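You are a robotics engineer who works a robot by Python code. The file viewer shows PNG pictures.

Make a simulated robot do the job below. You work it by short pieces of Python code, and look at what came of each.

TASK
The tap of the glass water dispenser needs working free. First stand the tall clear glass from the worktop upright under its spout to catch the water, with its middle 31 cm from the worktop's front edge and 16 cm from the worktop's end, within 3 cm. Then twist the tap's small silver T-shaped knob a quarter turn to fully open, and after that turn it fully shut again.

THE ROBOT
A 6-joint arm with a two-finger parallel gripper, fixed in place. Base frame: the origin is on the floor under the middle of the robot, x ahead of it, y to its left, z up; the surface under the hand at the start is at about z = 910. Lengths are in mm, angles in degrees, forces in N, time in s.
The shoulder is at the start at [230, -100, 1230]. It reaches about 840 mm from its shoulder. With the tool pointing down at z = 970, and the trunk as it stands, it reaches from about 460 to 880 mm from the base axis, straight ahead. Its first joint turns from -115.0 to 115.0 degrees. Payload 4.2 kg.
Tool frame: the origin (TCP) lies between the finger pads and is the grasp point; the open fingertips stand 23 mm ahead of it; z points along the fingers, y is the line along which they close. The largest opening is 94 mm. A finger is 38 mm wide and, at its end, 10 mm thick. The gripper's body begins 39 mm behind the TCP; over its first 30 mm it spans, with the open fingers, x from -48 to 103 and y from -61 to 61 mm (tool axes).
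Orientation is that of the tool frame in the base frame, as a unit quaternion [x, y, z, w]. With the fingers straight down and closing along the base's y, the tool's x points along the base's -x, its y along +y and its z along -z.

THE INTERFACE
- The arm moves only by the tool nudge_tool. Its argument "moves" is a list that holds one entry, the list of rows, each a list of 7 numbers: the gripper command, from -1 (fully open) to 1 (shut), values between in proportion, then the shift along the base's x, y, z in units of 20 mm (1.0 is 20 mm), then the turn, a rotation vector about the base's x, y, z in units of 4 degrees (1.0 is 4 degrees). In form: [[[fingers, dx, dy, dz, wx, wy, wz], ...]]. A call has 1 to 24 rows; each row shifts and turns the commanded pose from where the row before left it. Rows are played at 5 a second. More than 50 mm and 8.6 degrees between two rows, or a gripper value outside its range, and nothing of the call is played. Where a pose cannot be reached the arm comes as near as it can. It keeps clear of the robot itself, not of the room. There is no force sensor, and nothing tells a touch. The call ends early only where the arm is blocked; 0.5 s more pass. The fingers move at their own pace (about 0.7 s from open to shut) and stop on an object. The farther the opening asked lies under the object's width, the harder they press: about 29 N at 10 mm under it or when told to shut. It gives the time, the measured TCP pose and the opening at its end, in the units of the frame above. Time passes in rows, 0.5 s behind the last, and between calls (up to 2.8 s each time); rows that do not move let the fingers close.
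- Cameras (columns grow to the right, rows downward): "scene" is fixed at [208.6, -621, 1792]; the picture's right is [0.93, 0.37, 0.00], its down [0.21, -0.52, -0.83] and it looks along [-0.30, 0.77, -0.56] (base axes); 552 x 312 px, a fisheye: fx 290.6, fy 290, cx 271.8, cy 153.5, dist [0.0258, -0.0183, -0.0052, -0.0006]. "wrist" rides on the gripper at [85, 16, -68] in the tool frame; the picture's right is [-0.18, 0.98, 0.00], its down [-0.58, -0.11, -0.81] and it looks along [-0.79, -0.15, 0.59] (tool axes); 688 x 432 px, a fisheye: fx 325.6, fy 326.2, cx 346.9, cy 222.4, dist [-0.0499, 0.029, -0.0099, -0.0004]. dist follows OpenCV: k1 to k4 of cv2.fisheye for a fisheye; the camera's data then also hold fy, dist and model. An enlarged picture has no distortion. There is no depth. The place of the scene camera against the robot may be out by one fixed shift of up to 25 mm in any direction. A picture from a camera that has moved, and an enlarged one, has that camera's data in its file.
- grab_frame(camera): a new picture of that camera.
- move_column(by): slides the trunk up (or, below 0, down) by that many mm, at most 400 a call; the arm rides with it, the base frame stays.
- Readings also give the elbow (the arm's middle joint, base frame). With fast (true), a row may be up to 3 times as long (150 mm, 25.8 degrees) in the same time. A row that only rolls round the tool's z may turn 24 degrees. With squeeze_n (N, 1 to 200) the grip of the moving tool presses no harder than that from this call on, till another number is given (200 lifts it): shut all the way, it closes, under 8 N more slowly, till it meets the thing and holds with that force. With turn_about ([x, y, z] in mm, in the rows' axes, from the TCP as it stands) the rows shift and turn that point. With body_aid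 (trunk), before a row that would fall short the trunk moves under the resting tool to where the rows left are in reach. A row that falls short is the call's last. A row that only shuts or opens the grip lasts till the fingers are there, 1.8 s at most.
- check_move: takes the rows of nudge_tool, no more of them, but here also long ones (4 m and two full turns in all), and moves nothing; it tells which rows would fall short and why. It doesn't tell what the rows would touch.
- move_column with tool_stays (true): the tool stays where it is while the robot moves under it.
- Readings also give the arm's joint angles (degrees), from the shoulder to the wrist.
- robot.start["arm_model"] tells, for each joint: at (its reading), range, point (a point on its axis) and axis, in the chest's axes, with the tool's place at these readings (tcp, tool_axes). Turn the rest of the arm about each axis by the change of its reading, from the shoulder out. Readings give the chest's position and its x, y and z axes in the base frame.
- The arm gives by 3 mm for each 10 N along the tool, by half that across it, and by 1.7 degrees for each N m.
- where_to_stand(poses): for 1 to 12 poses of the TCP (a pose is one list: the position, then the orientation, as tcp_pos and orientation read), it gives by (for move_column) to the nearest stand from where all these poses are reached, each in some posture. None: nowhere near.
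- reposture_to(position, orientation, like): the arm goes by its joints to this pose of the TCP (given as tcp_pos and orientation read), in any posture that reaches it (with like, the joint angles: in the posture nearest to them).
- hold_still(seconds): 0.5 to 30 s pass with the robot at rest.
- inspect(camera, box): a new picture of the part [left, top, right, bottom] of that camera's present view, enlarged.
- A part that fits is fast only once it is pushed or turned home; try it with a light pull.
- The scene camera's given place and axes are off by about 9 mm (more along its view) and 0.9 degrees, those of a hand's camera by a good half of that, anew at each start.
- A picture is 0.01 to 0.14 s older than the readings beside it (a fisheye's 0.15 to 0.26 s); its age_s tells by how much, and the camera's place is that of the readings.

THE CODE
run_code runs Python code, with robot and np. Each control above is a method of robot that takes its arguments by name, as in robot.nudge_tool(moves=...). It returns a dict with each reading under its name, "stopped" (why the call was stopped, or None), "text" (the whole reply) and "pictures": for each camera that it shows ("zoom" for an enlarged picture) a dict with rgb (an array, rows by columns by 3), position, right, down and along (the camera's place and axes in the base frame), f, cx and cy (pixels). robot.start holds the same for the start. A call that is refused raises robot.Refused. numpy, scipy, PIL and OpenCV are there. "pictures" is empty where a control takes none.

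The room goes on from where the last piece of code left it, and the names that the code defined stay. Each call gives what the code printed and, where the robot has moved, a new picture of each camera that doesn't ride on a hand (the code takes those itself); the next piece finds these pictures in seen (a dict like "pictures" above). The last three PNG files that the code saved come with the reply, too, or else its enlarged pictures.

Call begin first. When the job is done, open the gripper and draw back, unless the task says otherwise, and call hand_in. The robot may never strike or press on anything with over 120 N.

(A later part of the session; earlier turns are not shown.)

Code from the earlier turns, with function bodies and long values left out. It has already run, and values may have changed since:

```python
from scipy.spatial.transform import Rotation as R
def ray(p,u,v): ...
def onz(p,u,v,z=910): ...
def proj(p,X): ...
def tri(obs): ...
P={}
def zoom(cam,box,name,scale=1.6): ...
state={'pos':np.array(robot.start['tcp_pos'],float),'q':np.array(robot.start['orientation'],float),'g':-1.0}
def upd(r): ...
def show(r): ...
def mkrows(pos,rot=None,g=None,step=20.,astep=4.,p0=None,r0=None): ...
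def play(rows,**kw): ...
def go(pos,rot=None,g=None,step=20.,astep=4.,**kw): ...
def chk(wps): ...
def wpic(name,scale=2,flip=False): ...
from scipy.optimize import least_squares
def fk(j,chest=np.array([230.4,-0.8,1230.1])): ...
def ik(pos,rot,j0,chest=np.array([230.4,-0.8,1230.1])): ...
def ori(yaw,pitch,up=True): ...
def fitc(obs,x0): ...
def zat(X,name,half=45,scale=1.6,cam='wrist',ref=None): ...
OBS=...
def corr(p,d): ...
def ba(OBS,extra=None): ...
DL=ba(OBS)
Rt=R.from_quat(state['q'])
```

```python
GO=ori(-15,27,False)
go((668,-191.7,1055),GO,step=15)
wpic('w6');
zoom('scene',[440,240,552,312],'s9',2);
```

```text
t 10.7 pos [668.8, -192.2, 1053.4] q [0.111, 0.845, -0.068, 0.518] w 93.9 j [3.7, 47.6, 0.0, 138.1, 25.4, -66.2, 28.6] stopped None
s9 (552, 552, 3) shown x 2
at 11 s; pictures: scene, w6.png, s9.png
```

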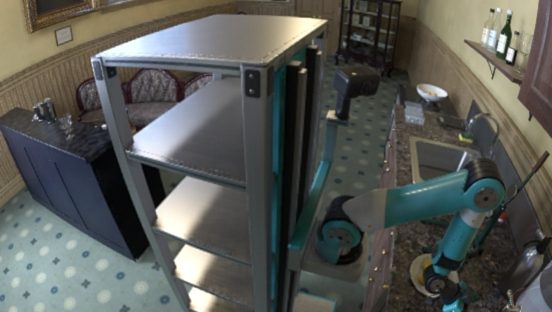

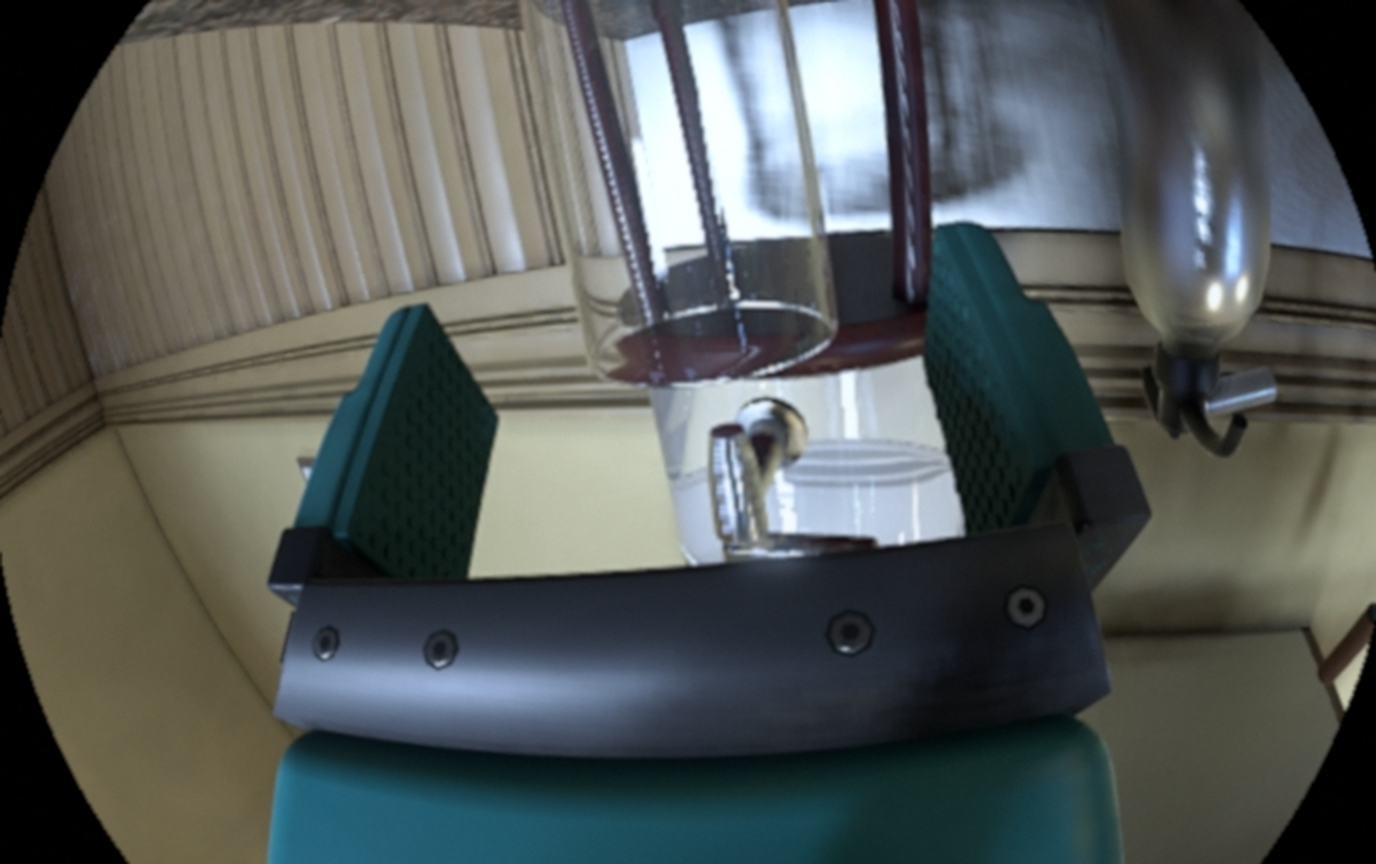

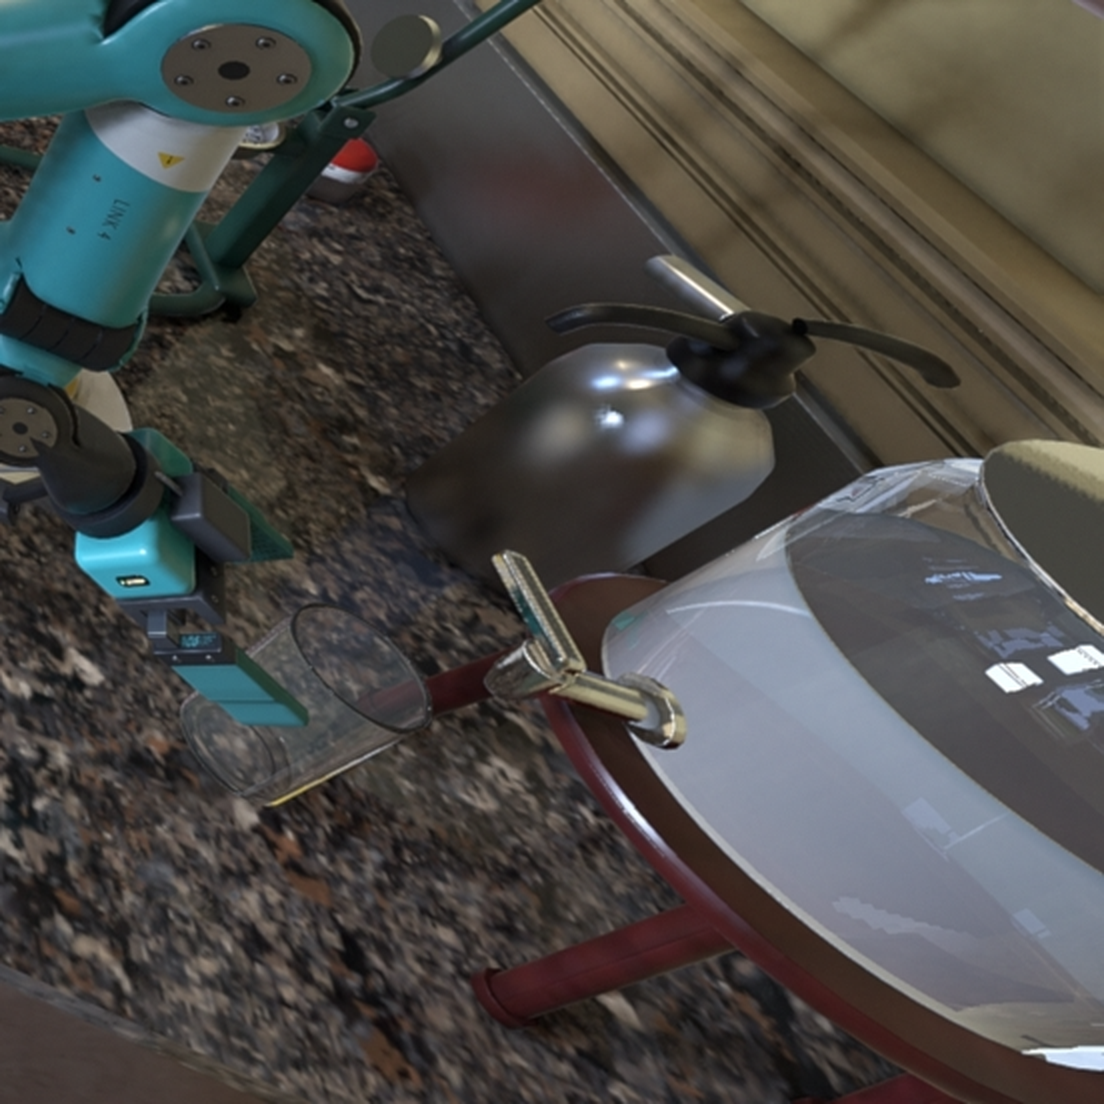

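```python
zoom('wrist',[285,130,445,290],'w6b',1.6)
zoom('wrist',[170,130,290,290],'fL',1.4)
zoom('wrist',[430,90,550,250],'fR',1.4)
state6=(state['pos'].copy(),R.from_quat(state['q']))
```

```text
w6b (688, 688, 3) shown x 1.6
fL (688, 688, 3) shown x 1.4
fR (688, 688, 3) shown x 1.4
at 11 s; pictures: w6b.png, fL.png, fR.png
```

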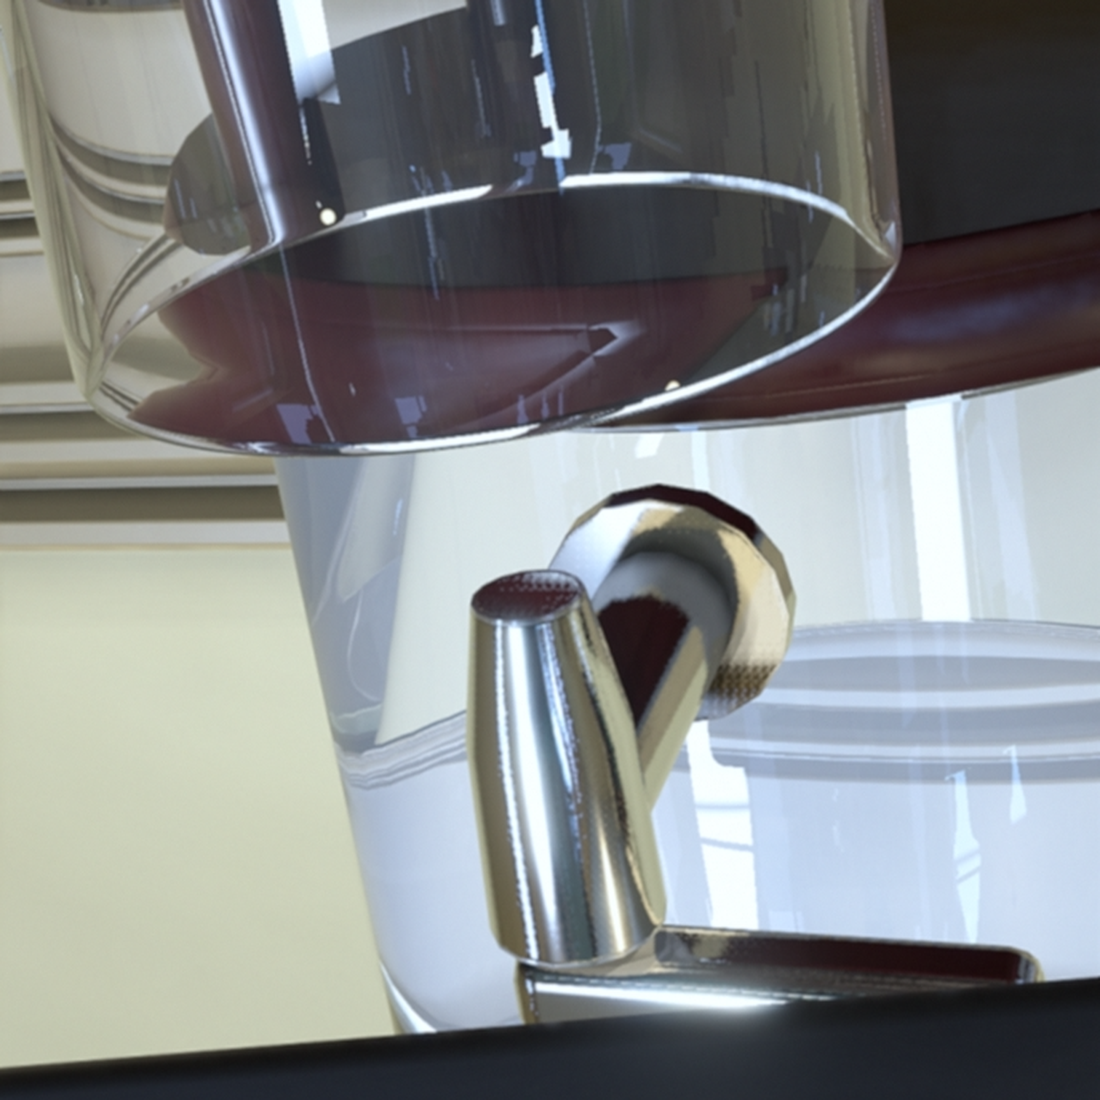

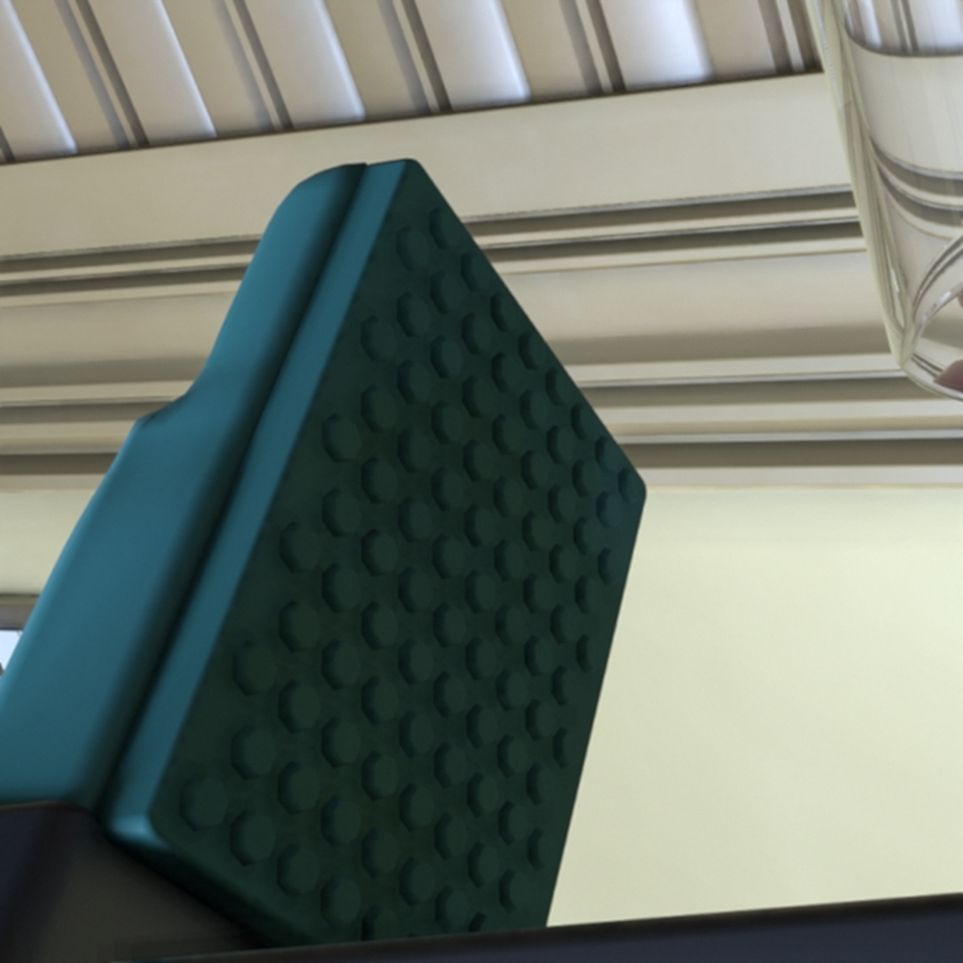

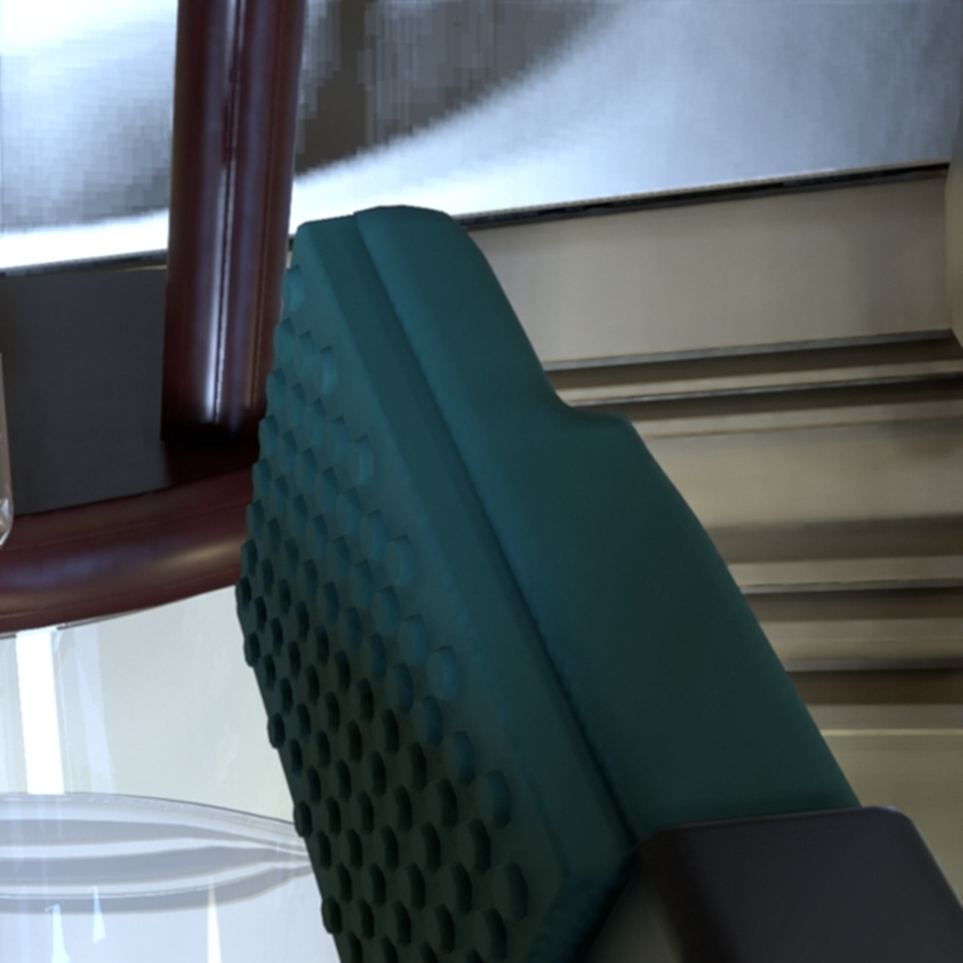

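```python
OBS['spout'].append(('w6b',527,597,1.6)); OBS['rim'].append(('w6b',495,315,1.6)); OBS['flange'].append(('w6b',665,610,1.6))
OBS['legRb']=OBS['legRb'][:2]
FO=[('fL',412,153,(19,-47.5,23)),('fL',648,488,(-19,-47.5,23)),('fR',297,222,(19,47.5,23)),('fR',240,612,(-19,47.5,23))]
def extra(d):
    res=[]
    for n,u,v,xt in FO:
        X=state6[0]+state6[1].apply(xt); o,dd=ray(corr(P[n],d),u/1.4,v/1.4); res+=list(np.cross(X-o,dd)/0.8)
    return res
DL=ba(OBS,extra); print(np.array(extra(DL))*.8, np.array(extra(np.zeros(6)))*.8)
for uv in [(0,374),(550,194),(1098,14)]: print('front',onz(corr(P['w2c'],DL),uv[0]/1.6,uv[1]/1.6,910))
for uv in [(615,0),(585,150),(550,410)]: print('end',onz(corr(P['w3'],DL),uv[0]/2,uv[1]/2,910))
```

```text
delta [1.58, 0.16, 0.36, -0.11, -0.07, 0.19] sd [0.57, 0.65, 0.89, 0.19, 0.13, 0.14] cost 20.474975809581693
rim [ 722.5 -204.9 1057.8] sd [1.2 0.9 0.9] raw [ 721.8 -206.3 1056.9] [0.7, 1.1, 0.9, 1.6, 1.8, 0.5]
base [ 722.3 -204.7  913.5] sd [1.7 1.4 2.5] raw [ 721.2 -206.5  912.7] [0.5, 1.3, 0.9]
spout [ 760.4 -219.3 1102.6] sd [1.2 0.9 0.9] raw [ 759.8 -220.5 1101.6] [1.4, 1.4, 1.5, 0.3, 1.5]
bodytop [ 759.3 -219.  1143.6] sd [1.5 0.9 1. ] raw [ 758.7 -220.2 1142.7] [1.1, 0.9, 1.1, 1.0]
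root [ 755.8 -224.4 1156.8] sd [1.4 0.9 1. ] raw [ 755.3 -225.6 1155.9] [1.2, 1.1, 1.4, 1.3]
tip [ 755.4 -171.7 1156.7] sd [1.5 0.9 1. ] raw [ 754.8 -172.8 1155.7] [1.5, 0.8, 1.8, 1.2]
flange [ 807.2 -219.4 1128.4] sd [1.3 0.9 1.1] raw [ 806.7 -220.5 1127.3] [0.7, 2.0, 0.4, 1.5]
legR [ 822.5 -289.2  918.4] sd [1.9 1.4 2.8] raw [ 821.8 -290.8  917.7] [1.5, 0.8, 1.3]
legRb [ 966.7 -288.9  915.2] sd [5.2 1.5 5.6] raw [ 966.9 -290.   913.2] [0.7, 0.7]
legL [ 824.6 -147.3  915.7] sd [1.9 1.5 2.6] raw [ 823.5 -148.8  914.6] [1.6, 1.2, 0.9]
legLb [ 967.2 -147.7  916.5] sd [2.  1.6 2.7] raw [ 966.3 -148.9  915.2] [0.6, 0.8, 0.3]
spot [ 894.9 -269.   908.9] sd [3.4 2.2 4. ] raw [ 893.7 -270.1  908.4] [0.2, 0.2]
[-0.  -0.   0.   0.3  0.3 -0.1 -0.  -0.4  0.1 -0.2 -0.1  0.5] [ 0.6  0.3 -1.4  1.1  0.5 -1.4  0.2  0.4 -1.2  0.3  0.6 -0.6]
front [ 445.2 -242.7  910. ]
front [445.5  60.8 910. ]
front [445.6 281.7 910. ]
end [ 596.9 -372.5  910. ]
end [ 723.  -372.4  910. ]
end [1048.4 -370.2  910. ]
at 11 s; pictures: none, as the robot has not moved
```

```python
fw=np.array([np.cos(np.radians(-15)),np.sin(np.radians(-15)),0])
gp=np.array([722.5,-205,1034])-8*fw
go(gp,GO,step=8)
wpic('w7');
zoom('scene',[460,250,552,312],'s10',2);
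```

```text
t 12.5 pos [715.3, -203.5, 1033.6] q [0.111, 0.845, -0.069, 0.518] w 93.9 j [7.6, 51.1, 0.0, 127.7, 13.7, -60.8, 15.3] stopped None
s10 (552, 552, 3) shown x 2
at 12 s; pictures: scene, w7.png, s10.png
```

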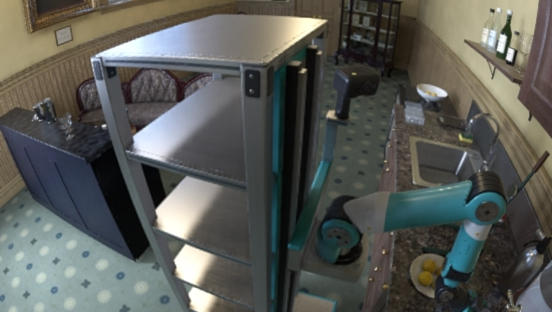

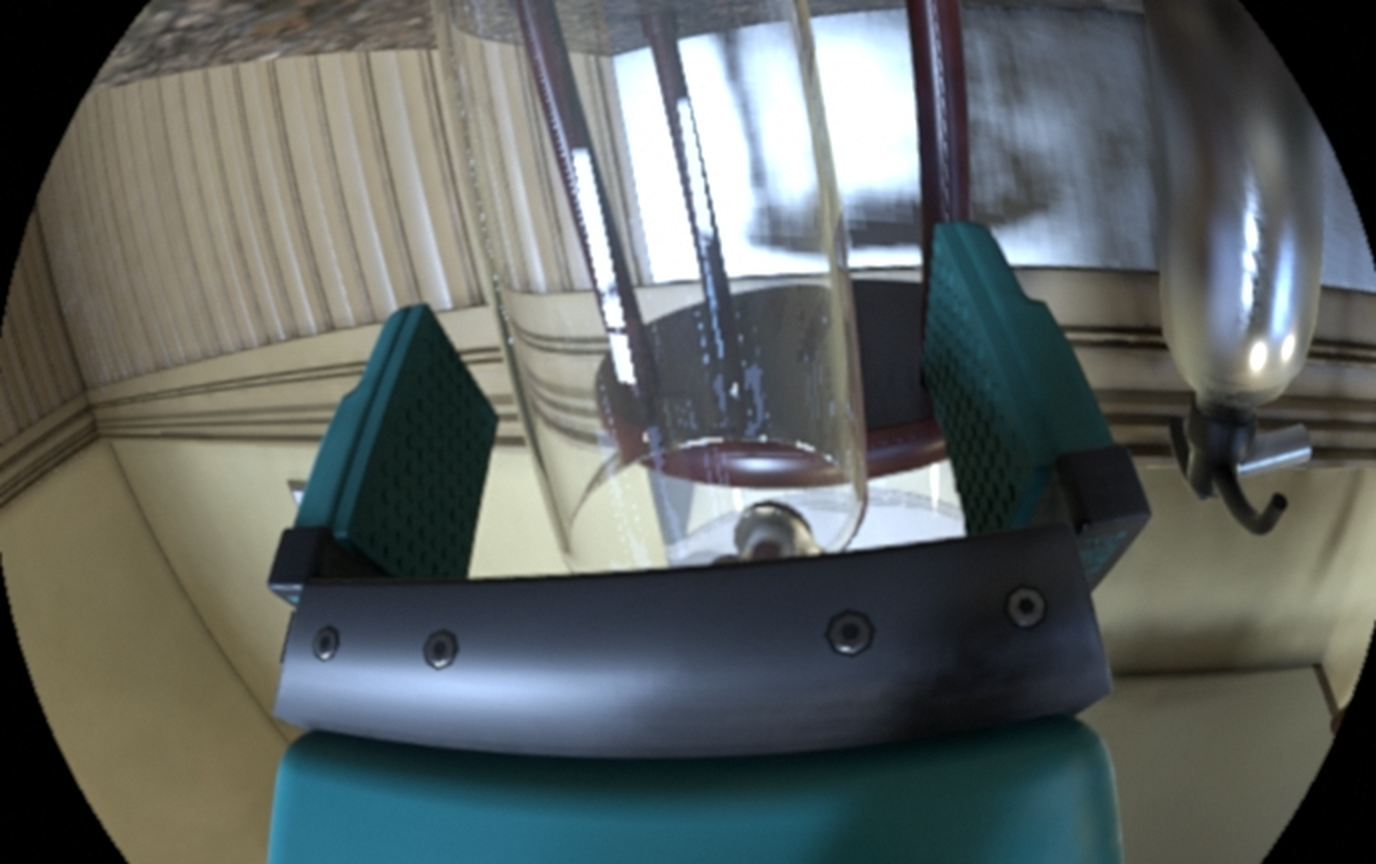

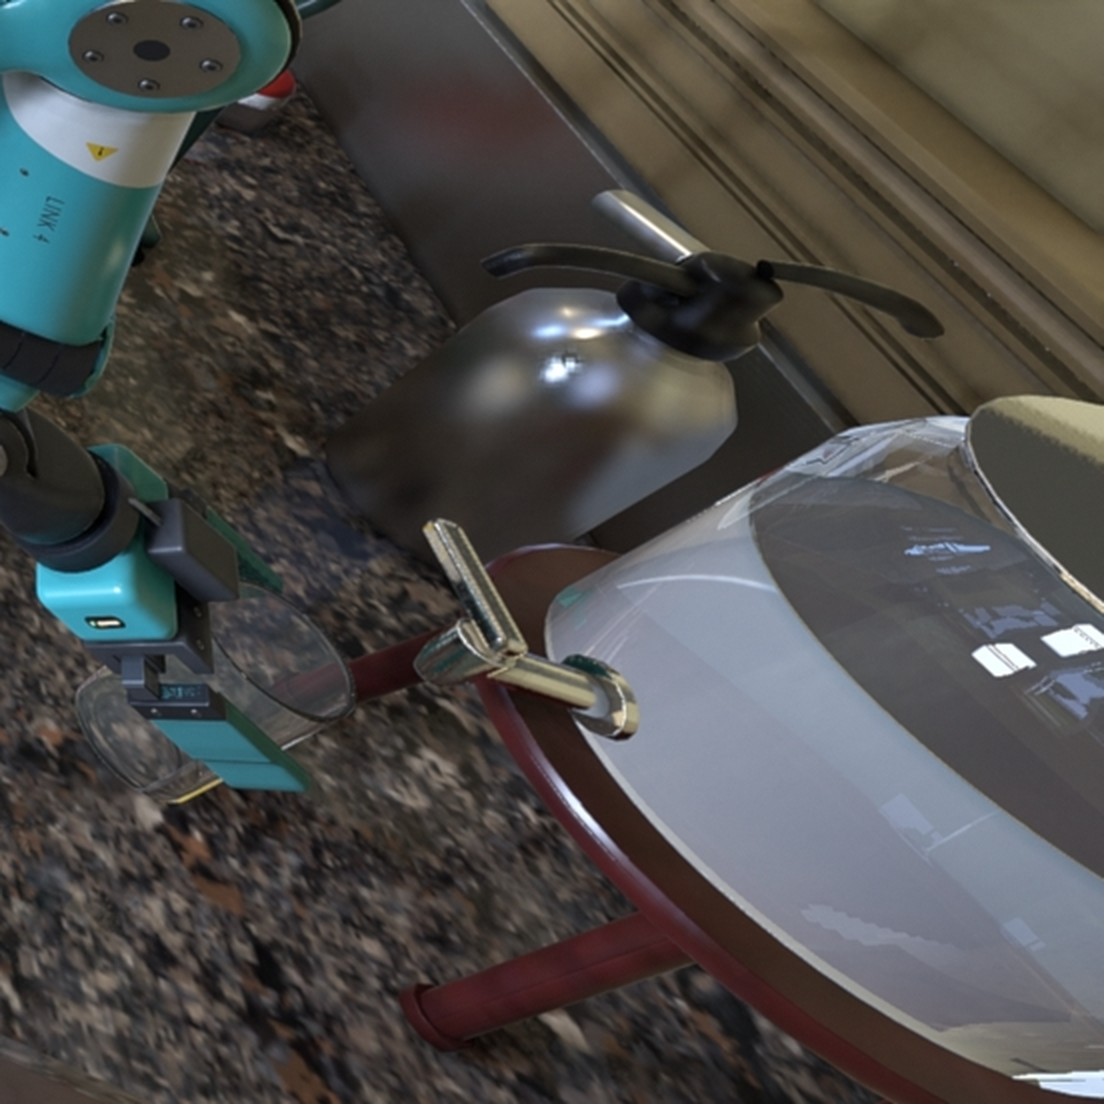

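```python
def sil(p,u,v,c):
    o,d=ray(p,u,v); cc=np.array(c)[:2]-o[:2]; dd=d[:2]/np.linalg.norm(d[:2]); return dd[0]*cc[1]-dd[1]*cc[0]
for uv in [(508,350),(859,330),(457,130),(822,100)]: print(sil(corr(P['w7'],DL),uv[0]/2,uv[1]/2,state['pos']+8*fw))
def gcmd(w): return 1-2*w/94.
play([[gcmd(w),0,0,0,0,0,0] for w in (86,78,72,68)],squeeze_n=18)
play([[1,0,0,0,0,0,0]]*3,squeeze_n=18)
wpic('w8');
```

```text
28.63430278805756
-31.526873030804467
28.467284832038104
-30.140337190173497
t 13.6 pos [714.2, -202.4, 1034.0] q [0.111, 0.845, -0.069, 0.518] w 69.9 j [7.4, 51.1, 0.0, 127.7, 14.0, -60.8, 15.7] stopped None
t 14.8 pos [714.8, -204.0, 1032.9] q [0.11, 0.845, -0.069, 0.519] w 62.4 j [7.3, 51.1, 0.0, 127.8, 14.4, -61.1, 16.1] stopped None
at 15 s; pictures: scene, w8.png
```

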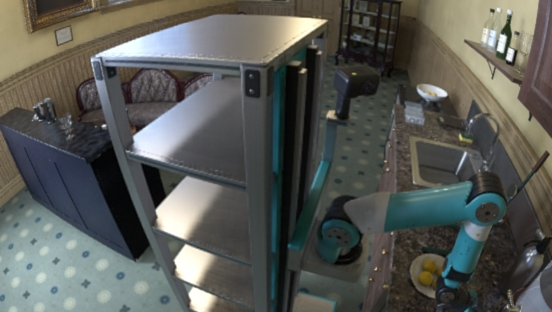

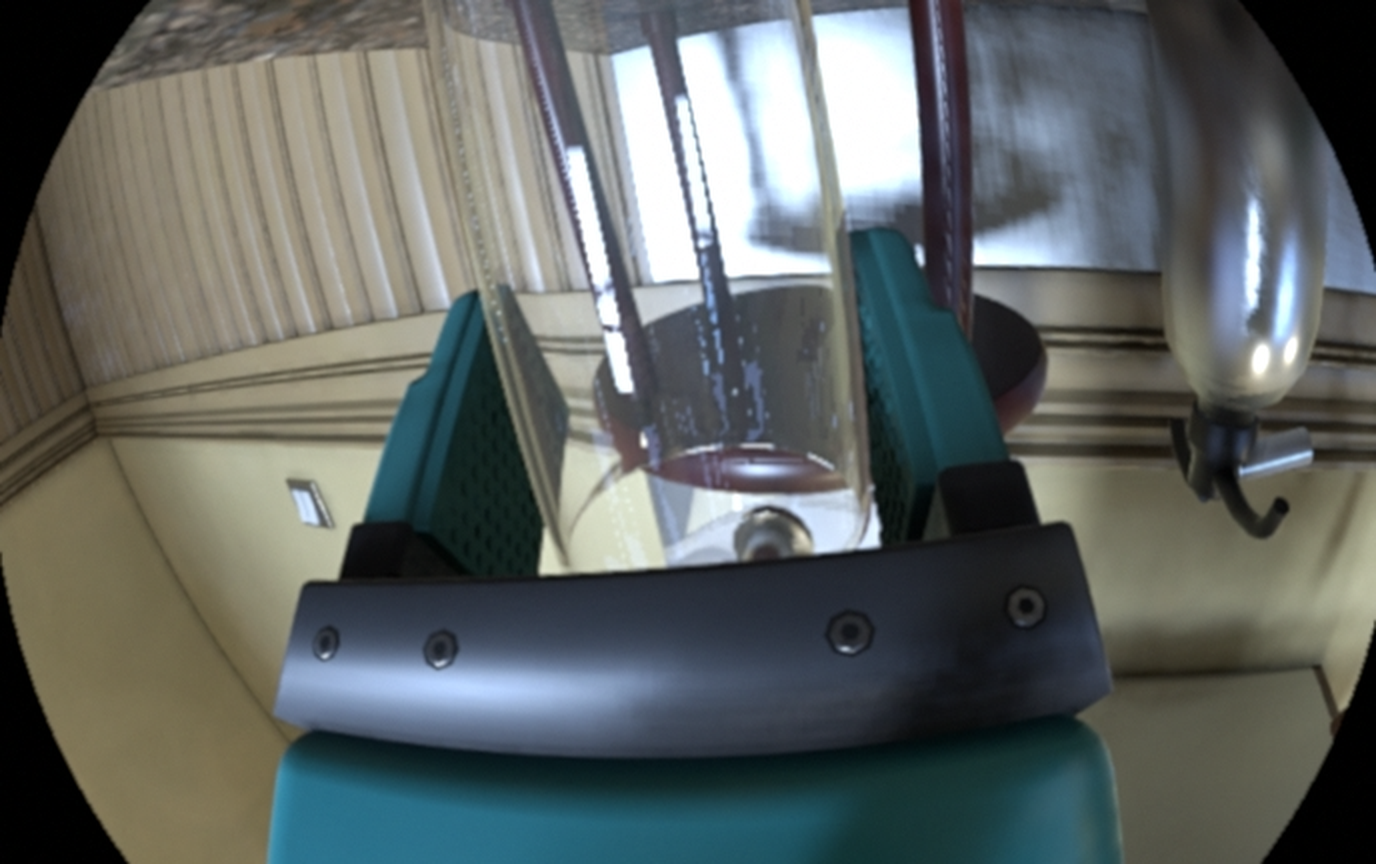

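```python
def rel(d,n,g=None):
    g=state['g'] if g is None else g
    return [[g]+list(np.array(d,float)/n/20)+[0,0,0] for i in range(n)]
play(rel((0,0,8),3)+rel((0,0,0),1)+rel((36,-12.3,0),8))
wpic('w9');
zoom('scene',[470,255,552,312],'s11',2);
```

```text
t 17.6 pos [752.0, -214.0, 1042.6] q [0.11, 0.844, -0.07, 0.52] w 62.4 j [9.5, 50.7, 0.0, 120.9, 8.6, -54.4, 9.3] stopped None
s11 (552, 552, 3) shown x 2
at 18 s; pictures: scene, w9.png, s11.png
```

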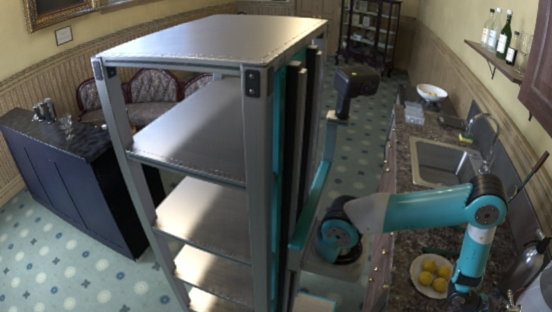

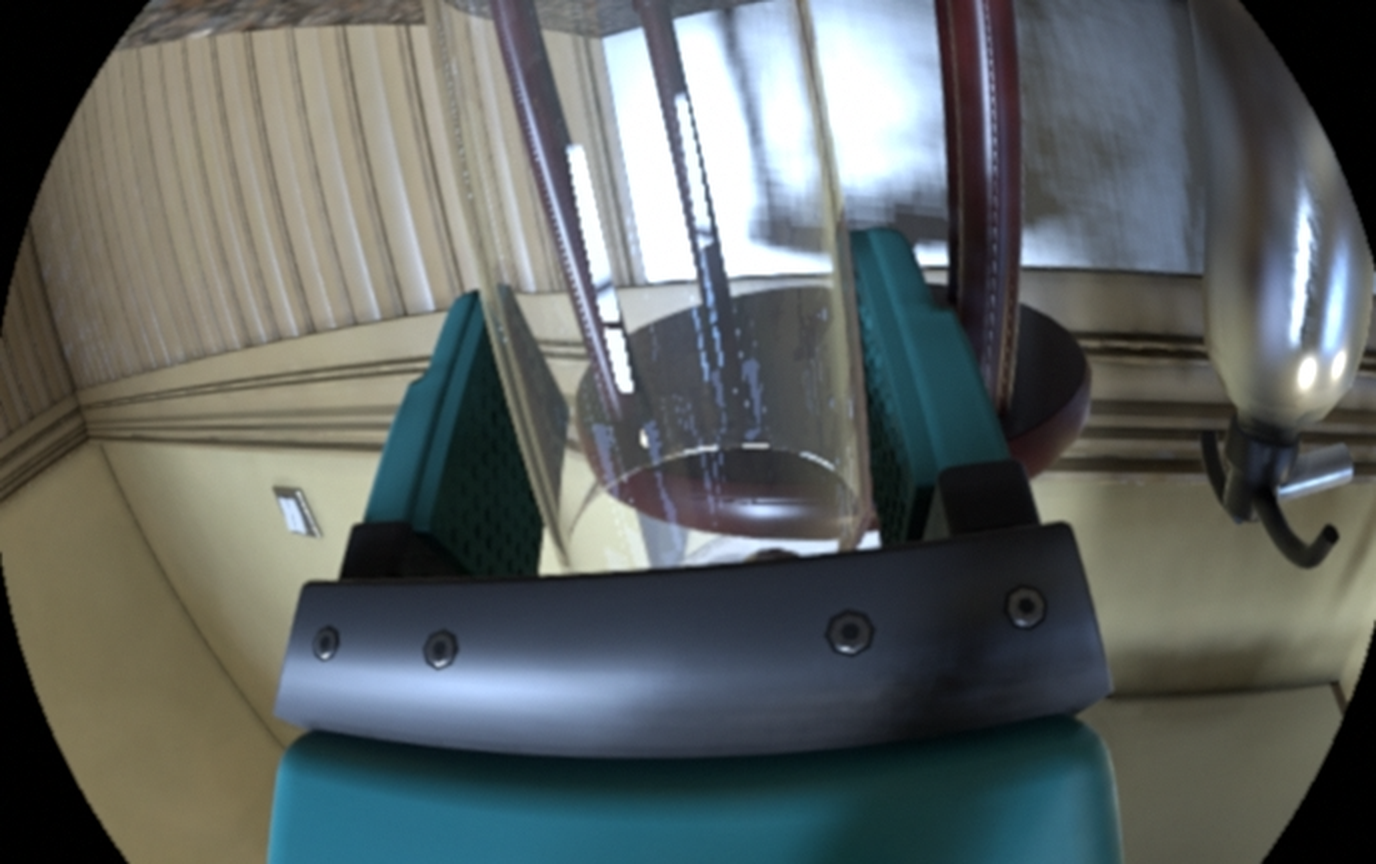

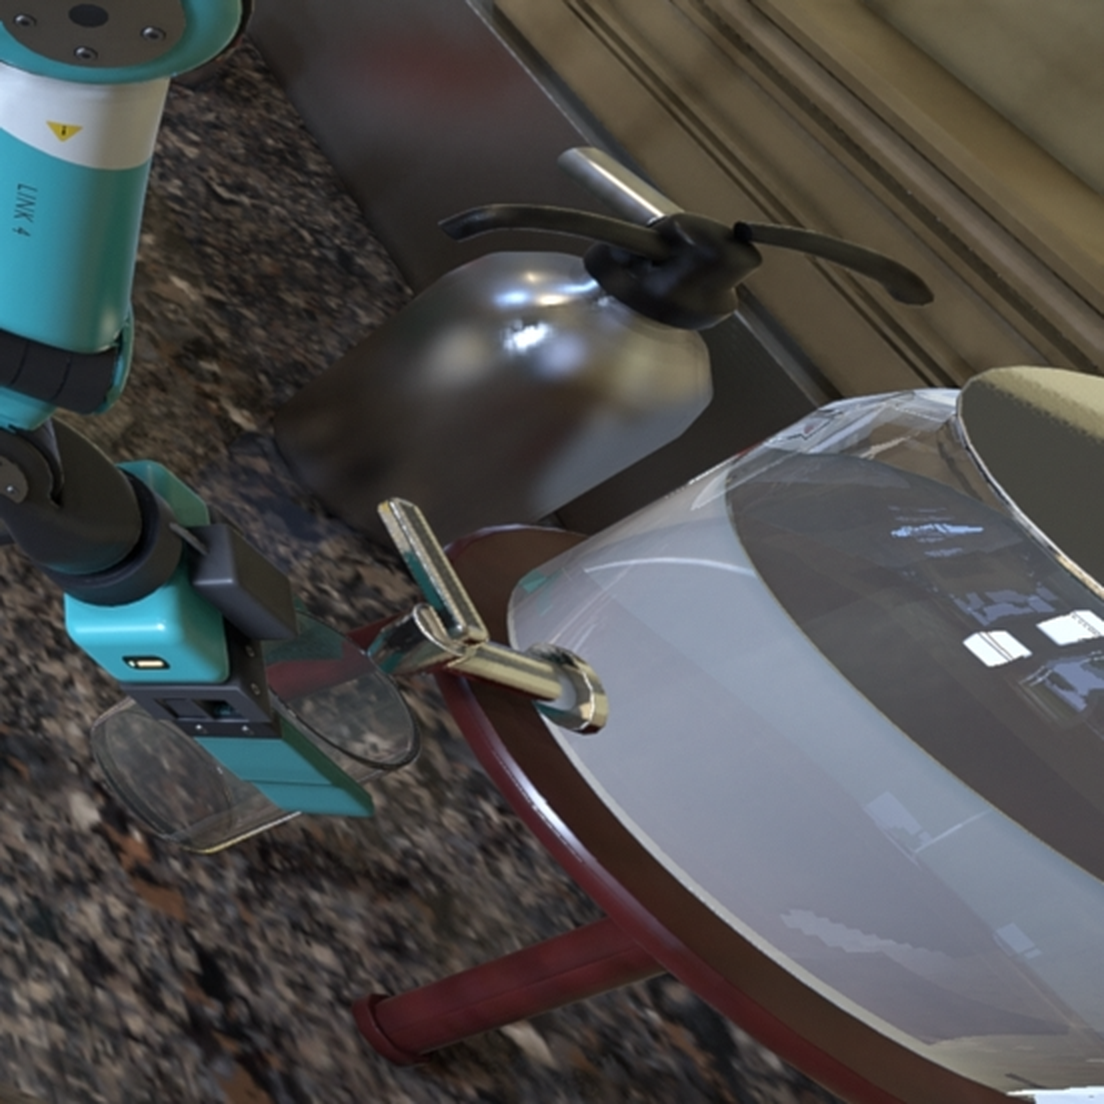

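```python
play(rel((-0.5,-1,-6),3)+rel((0,0,-3),3)+rel((0,0,0),1))
play([[gcmd(w),0,0,0,0,0,0] for w in (64,70,80,94,94)])
wpic('w10')
play(rel(-45*fw+np.array([0,0,12]),6,-1)+rel(-30*fw+np.array([0,0,45]),5,-1))
wpic('w11');
zoom('scene',[470,255,552,312],'s12',2);
```

```text
t 19.1 pos [750.4, -216.8, 1035.0] q [0.111, 0.844, -0.07, 0.52] w 62.4 j [10.0, 52.1, 0.0, 120.4, 8.0, -55.5, 8.7] stopped None
t 20.9 pos [749.4, -217.2, 1032.3] q [0.111, 0.844, -0.07, 0.52] w 94.1 j [10.1, 52.4, 0.0, 120.3, 7.9, -55.7, 8.6] stopped None
t 23.6 pos [676.7, -196.7, 1088.9] q [0.111, 0.844, -0.07, 0.52] w 94.1 j [6.8, 39.6, 0.0, 138.4, 14.8, -60.2, 16.5] stopped None
s12 (552, 552, 3) shown x 2
at 24 s; pictures: scene, w10.png, w11.png, s12.png
```

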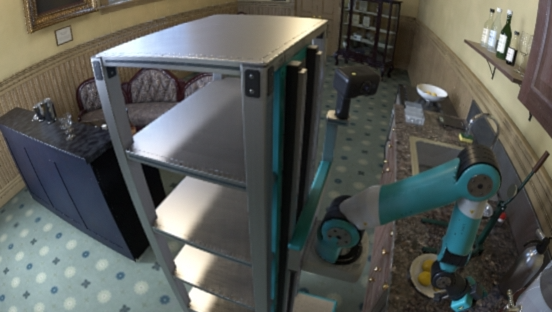

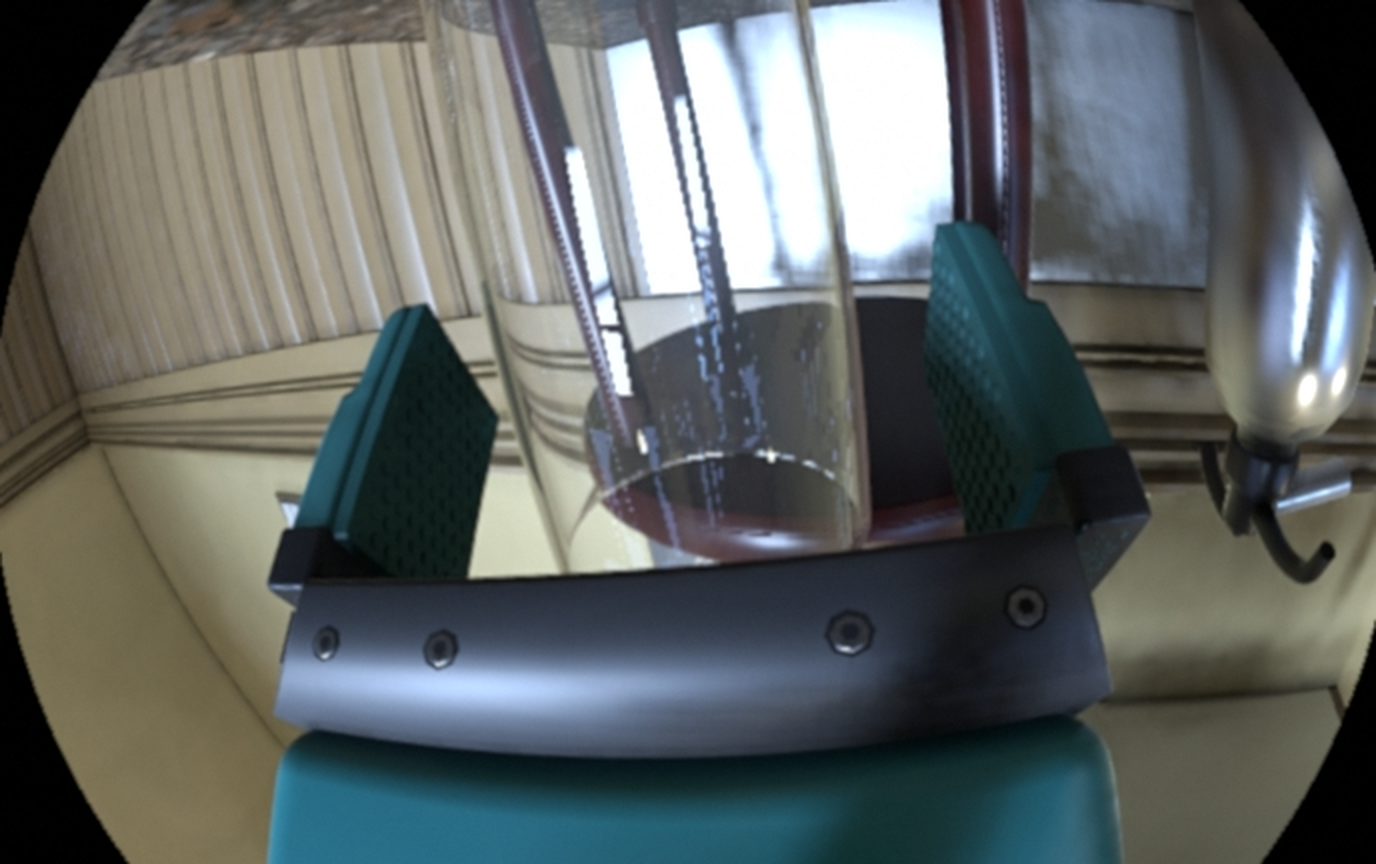

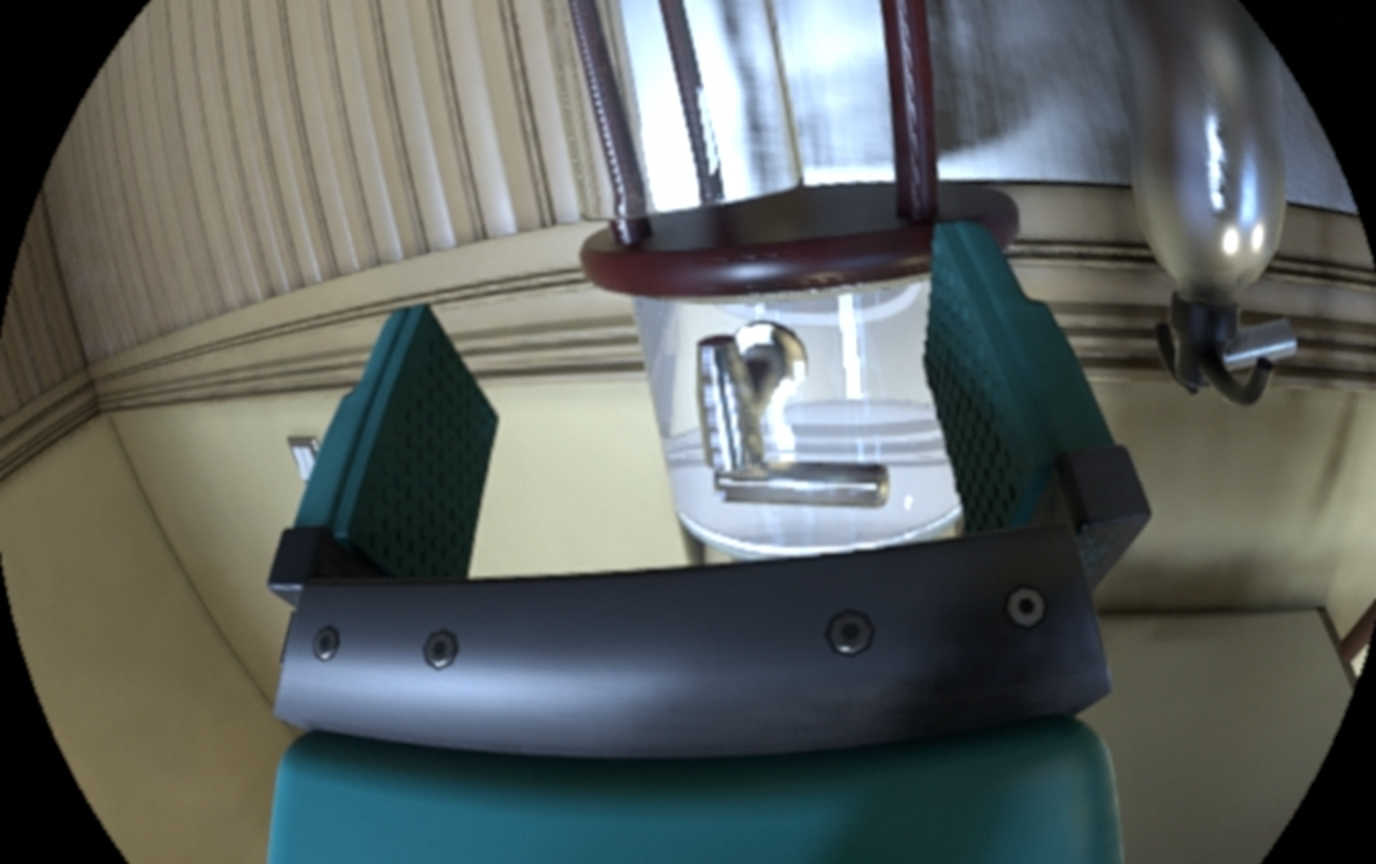

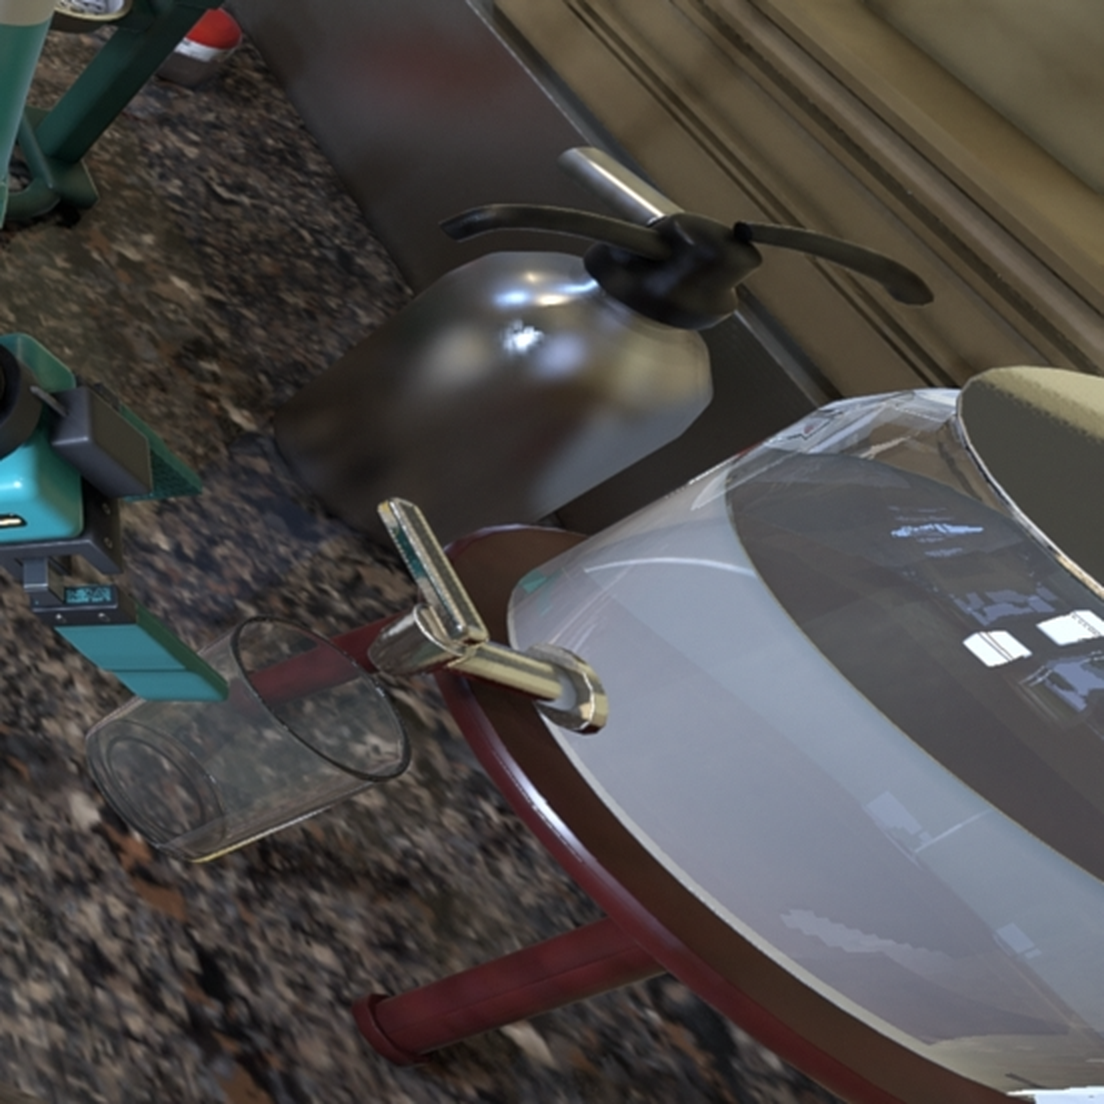

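```python
zat((759,-205,1135),'w11b',60)
def T(*o): 
    X,e=tri([(corr(P[n],DL) if n[0]=='w' else P[n],u/s,v/s) for n,u,v,s in o]); return X,e
print('siphon spout',T(('w0',752,422,2),('w4',1178,298,2),('w5',1238,323,2),('w6',1240,418,2)))
print('siphon head',T(('w0',768,530,2),('w4',1143,385,2),('w5',1183,375,2)))
print('bowl',T(('w0',1048,228,2),('w2',1270,318,2),('w3',1203,487,2)))
print('press',T(('w2',1283,483,2),('w3',1178,620,2)))
print('lever end',T(('w2',1300,725,2),('w3',1157,818,2)))
print('cab back corner',T(('w5',1345,643,2),('w6',1305,628,2),('w9',1335,682,2)))
o,d=ray(P['s2'],722/2,348/2)
for z in (1450,1500,1550,1600): print(o+d*(z-o[2])/d[2])
o,d=ray(corr(P['w6'],DL),1305/2,628/2); print(o+d*(1060-o[0])/d[0])
```

```text
w11b (688, 688, 3) shown x 1.6
siphon spout (array([ 874.4,   20.3, 1151. ]), [1.9, 3.4, 0.8, 1.4])
siphon head (array([ 955.7,   18.2, 1192.3]), [2.6, 1.6, 1.6])
bowl (array([ 756.6,  229.6, 1110.8]), [0.8, 1.9, 1.2])
press (array([ 829.5,  217.6, 1218.9]), [0.1, 0.1])
lever end (array([ 903.4,  218.2, 1403.5]), [1.2, 1.2])
cab back corner (array([1104.6,  352.2, 1530.3]), [2.5, 3.6, 1.5])
[ 890.3  659.6 1450. ]
[ 790.6  472.4 1500. ]
[ 690.9  285.2 1550. ]
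[ 591.3   97.9 1600. ]
[1060.   305.8 1486.1]
at 24 s; pictures: w11b.png
```

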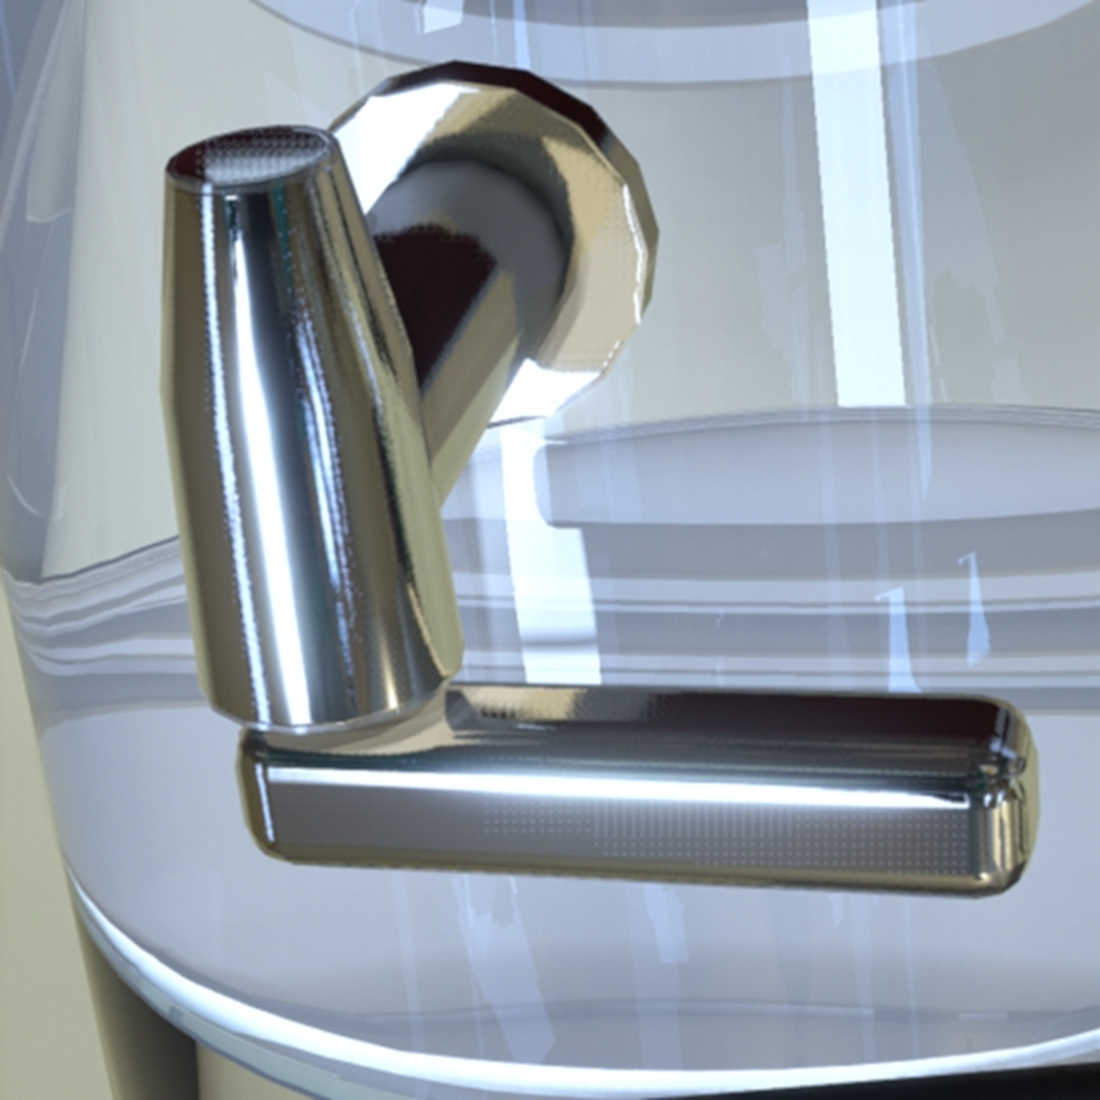

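```python
OBS['spout'].append(('w11b',251,160,1.6)); OBS['flange'].append(('w11b',470,245,1.6))
DL=ba(OBS,extra)
piv=np.array([759.8,-219.3,1151.])
def kp(a,r=45,back=0,pitch=35):
    d=np.array([-np.sin(np.radians(a)),np.cos(np.radians(a)),0]); O=ori(-90+a,pitch,False)
    return piv+d*r-back*O.apply([0,0,1]),O
wps=[((665,-190,1180),ori(-15,35,False)),((690,-125,1195),ori(-55,35,False)),kp(0,45,65)]
chk(wps+[kp(0)]+[kp(a) for a in range(10,100,10)])
```

```text
delta [1.57, 0.09, 0.32, -0.14, -0.06, 0.19] sd [0.56, 0.65, 0.89, 0.19, 0.13, 0.14] cost 23.64634284745262
rim [ 722.7 -204.8 1057.8] sd [1.2 0.9 0.9] raw [ 721.8 -206.3 1056.9] [0.7, 1.1, 0.9, 1.6, 1.9, 0.5]
base [ 722.5 -204.6  913.6] sd [1.7 1.4 2.5] raw [ 721.2 -206.5  912.7] [0.5, 1.4, 0.9]
spout [ 759.5 -219.3 1103.4] sd [1.1 0.8 0.8] raw [ 758.8 -220.5 1102.4] [1.2, 1.2, 1.4, 1.0, 2.2, 2.1]
bodytop [ 759.3 -218.9 1143.7] sd [1.5 0.9 1. ] raw [ 758.7 -220.2 1142.7] [1.0, 0.9, 1.0, 1.0]
root [ 755.8 -224.4 1156.9] sd [1.4 0.9 1. ] raw [ 755.3 -225.6 1155.9] [1.2, 1.2, 1.3, 1.4]
tip [ 755.4 -171.6 1156.8] sd [1.5 0.9 1. ] raw [ 754.8 -172.8 1155.7] [1.5, 0.8, 1.8, 1.2]
flange [ 806.7 -219.3 1129. ] sd [1.2 0.9 1. ] raw [ 806.1 -220.4 1127.8] [0.7, 1.7, 0.5, 2.0, 1.3]
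legR [ 822.7 -289.1  918.6] sd [1.9 1.4 2.8] raw [ 821.8 -290.8  917.7] [1.4, 0.8, 1.3]
legRb [ 966.7 -288.8  915.6] sd [5.2 1.5 5.6] raw [ 966.9 -290.   913.2] [0.6, 0.6]
legL [ 824.7 -147.3  915.9] sd [1.9 1.5 2.6] raw [ 823.5 -148.8  914.6] [1.6, 1.2, 1.0]
legLb [ 967.3 -147.6  916.8] sd [2.  1.6 2.7] raw [ 966.3 -148.9  915.2] [0.7, 0.9, 0.3]
spot [ 895.1 -268.9  909.1] sd [3.4 2.2 4. ] raw [ 893.7 -270.1  908.4] [0.2, 0.2]
would fall short: row 3 (row 3: joint 4 at its end (1 is at the shoulder); short by 3.0 mm and 1.0 degrees; another posture of the arm reaches the last pose; with body_aid the robot looks for a place from which the rows are in reach)
at 24 s; pictures: scene
```

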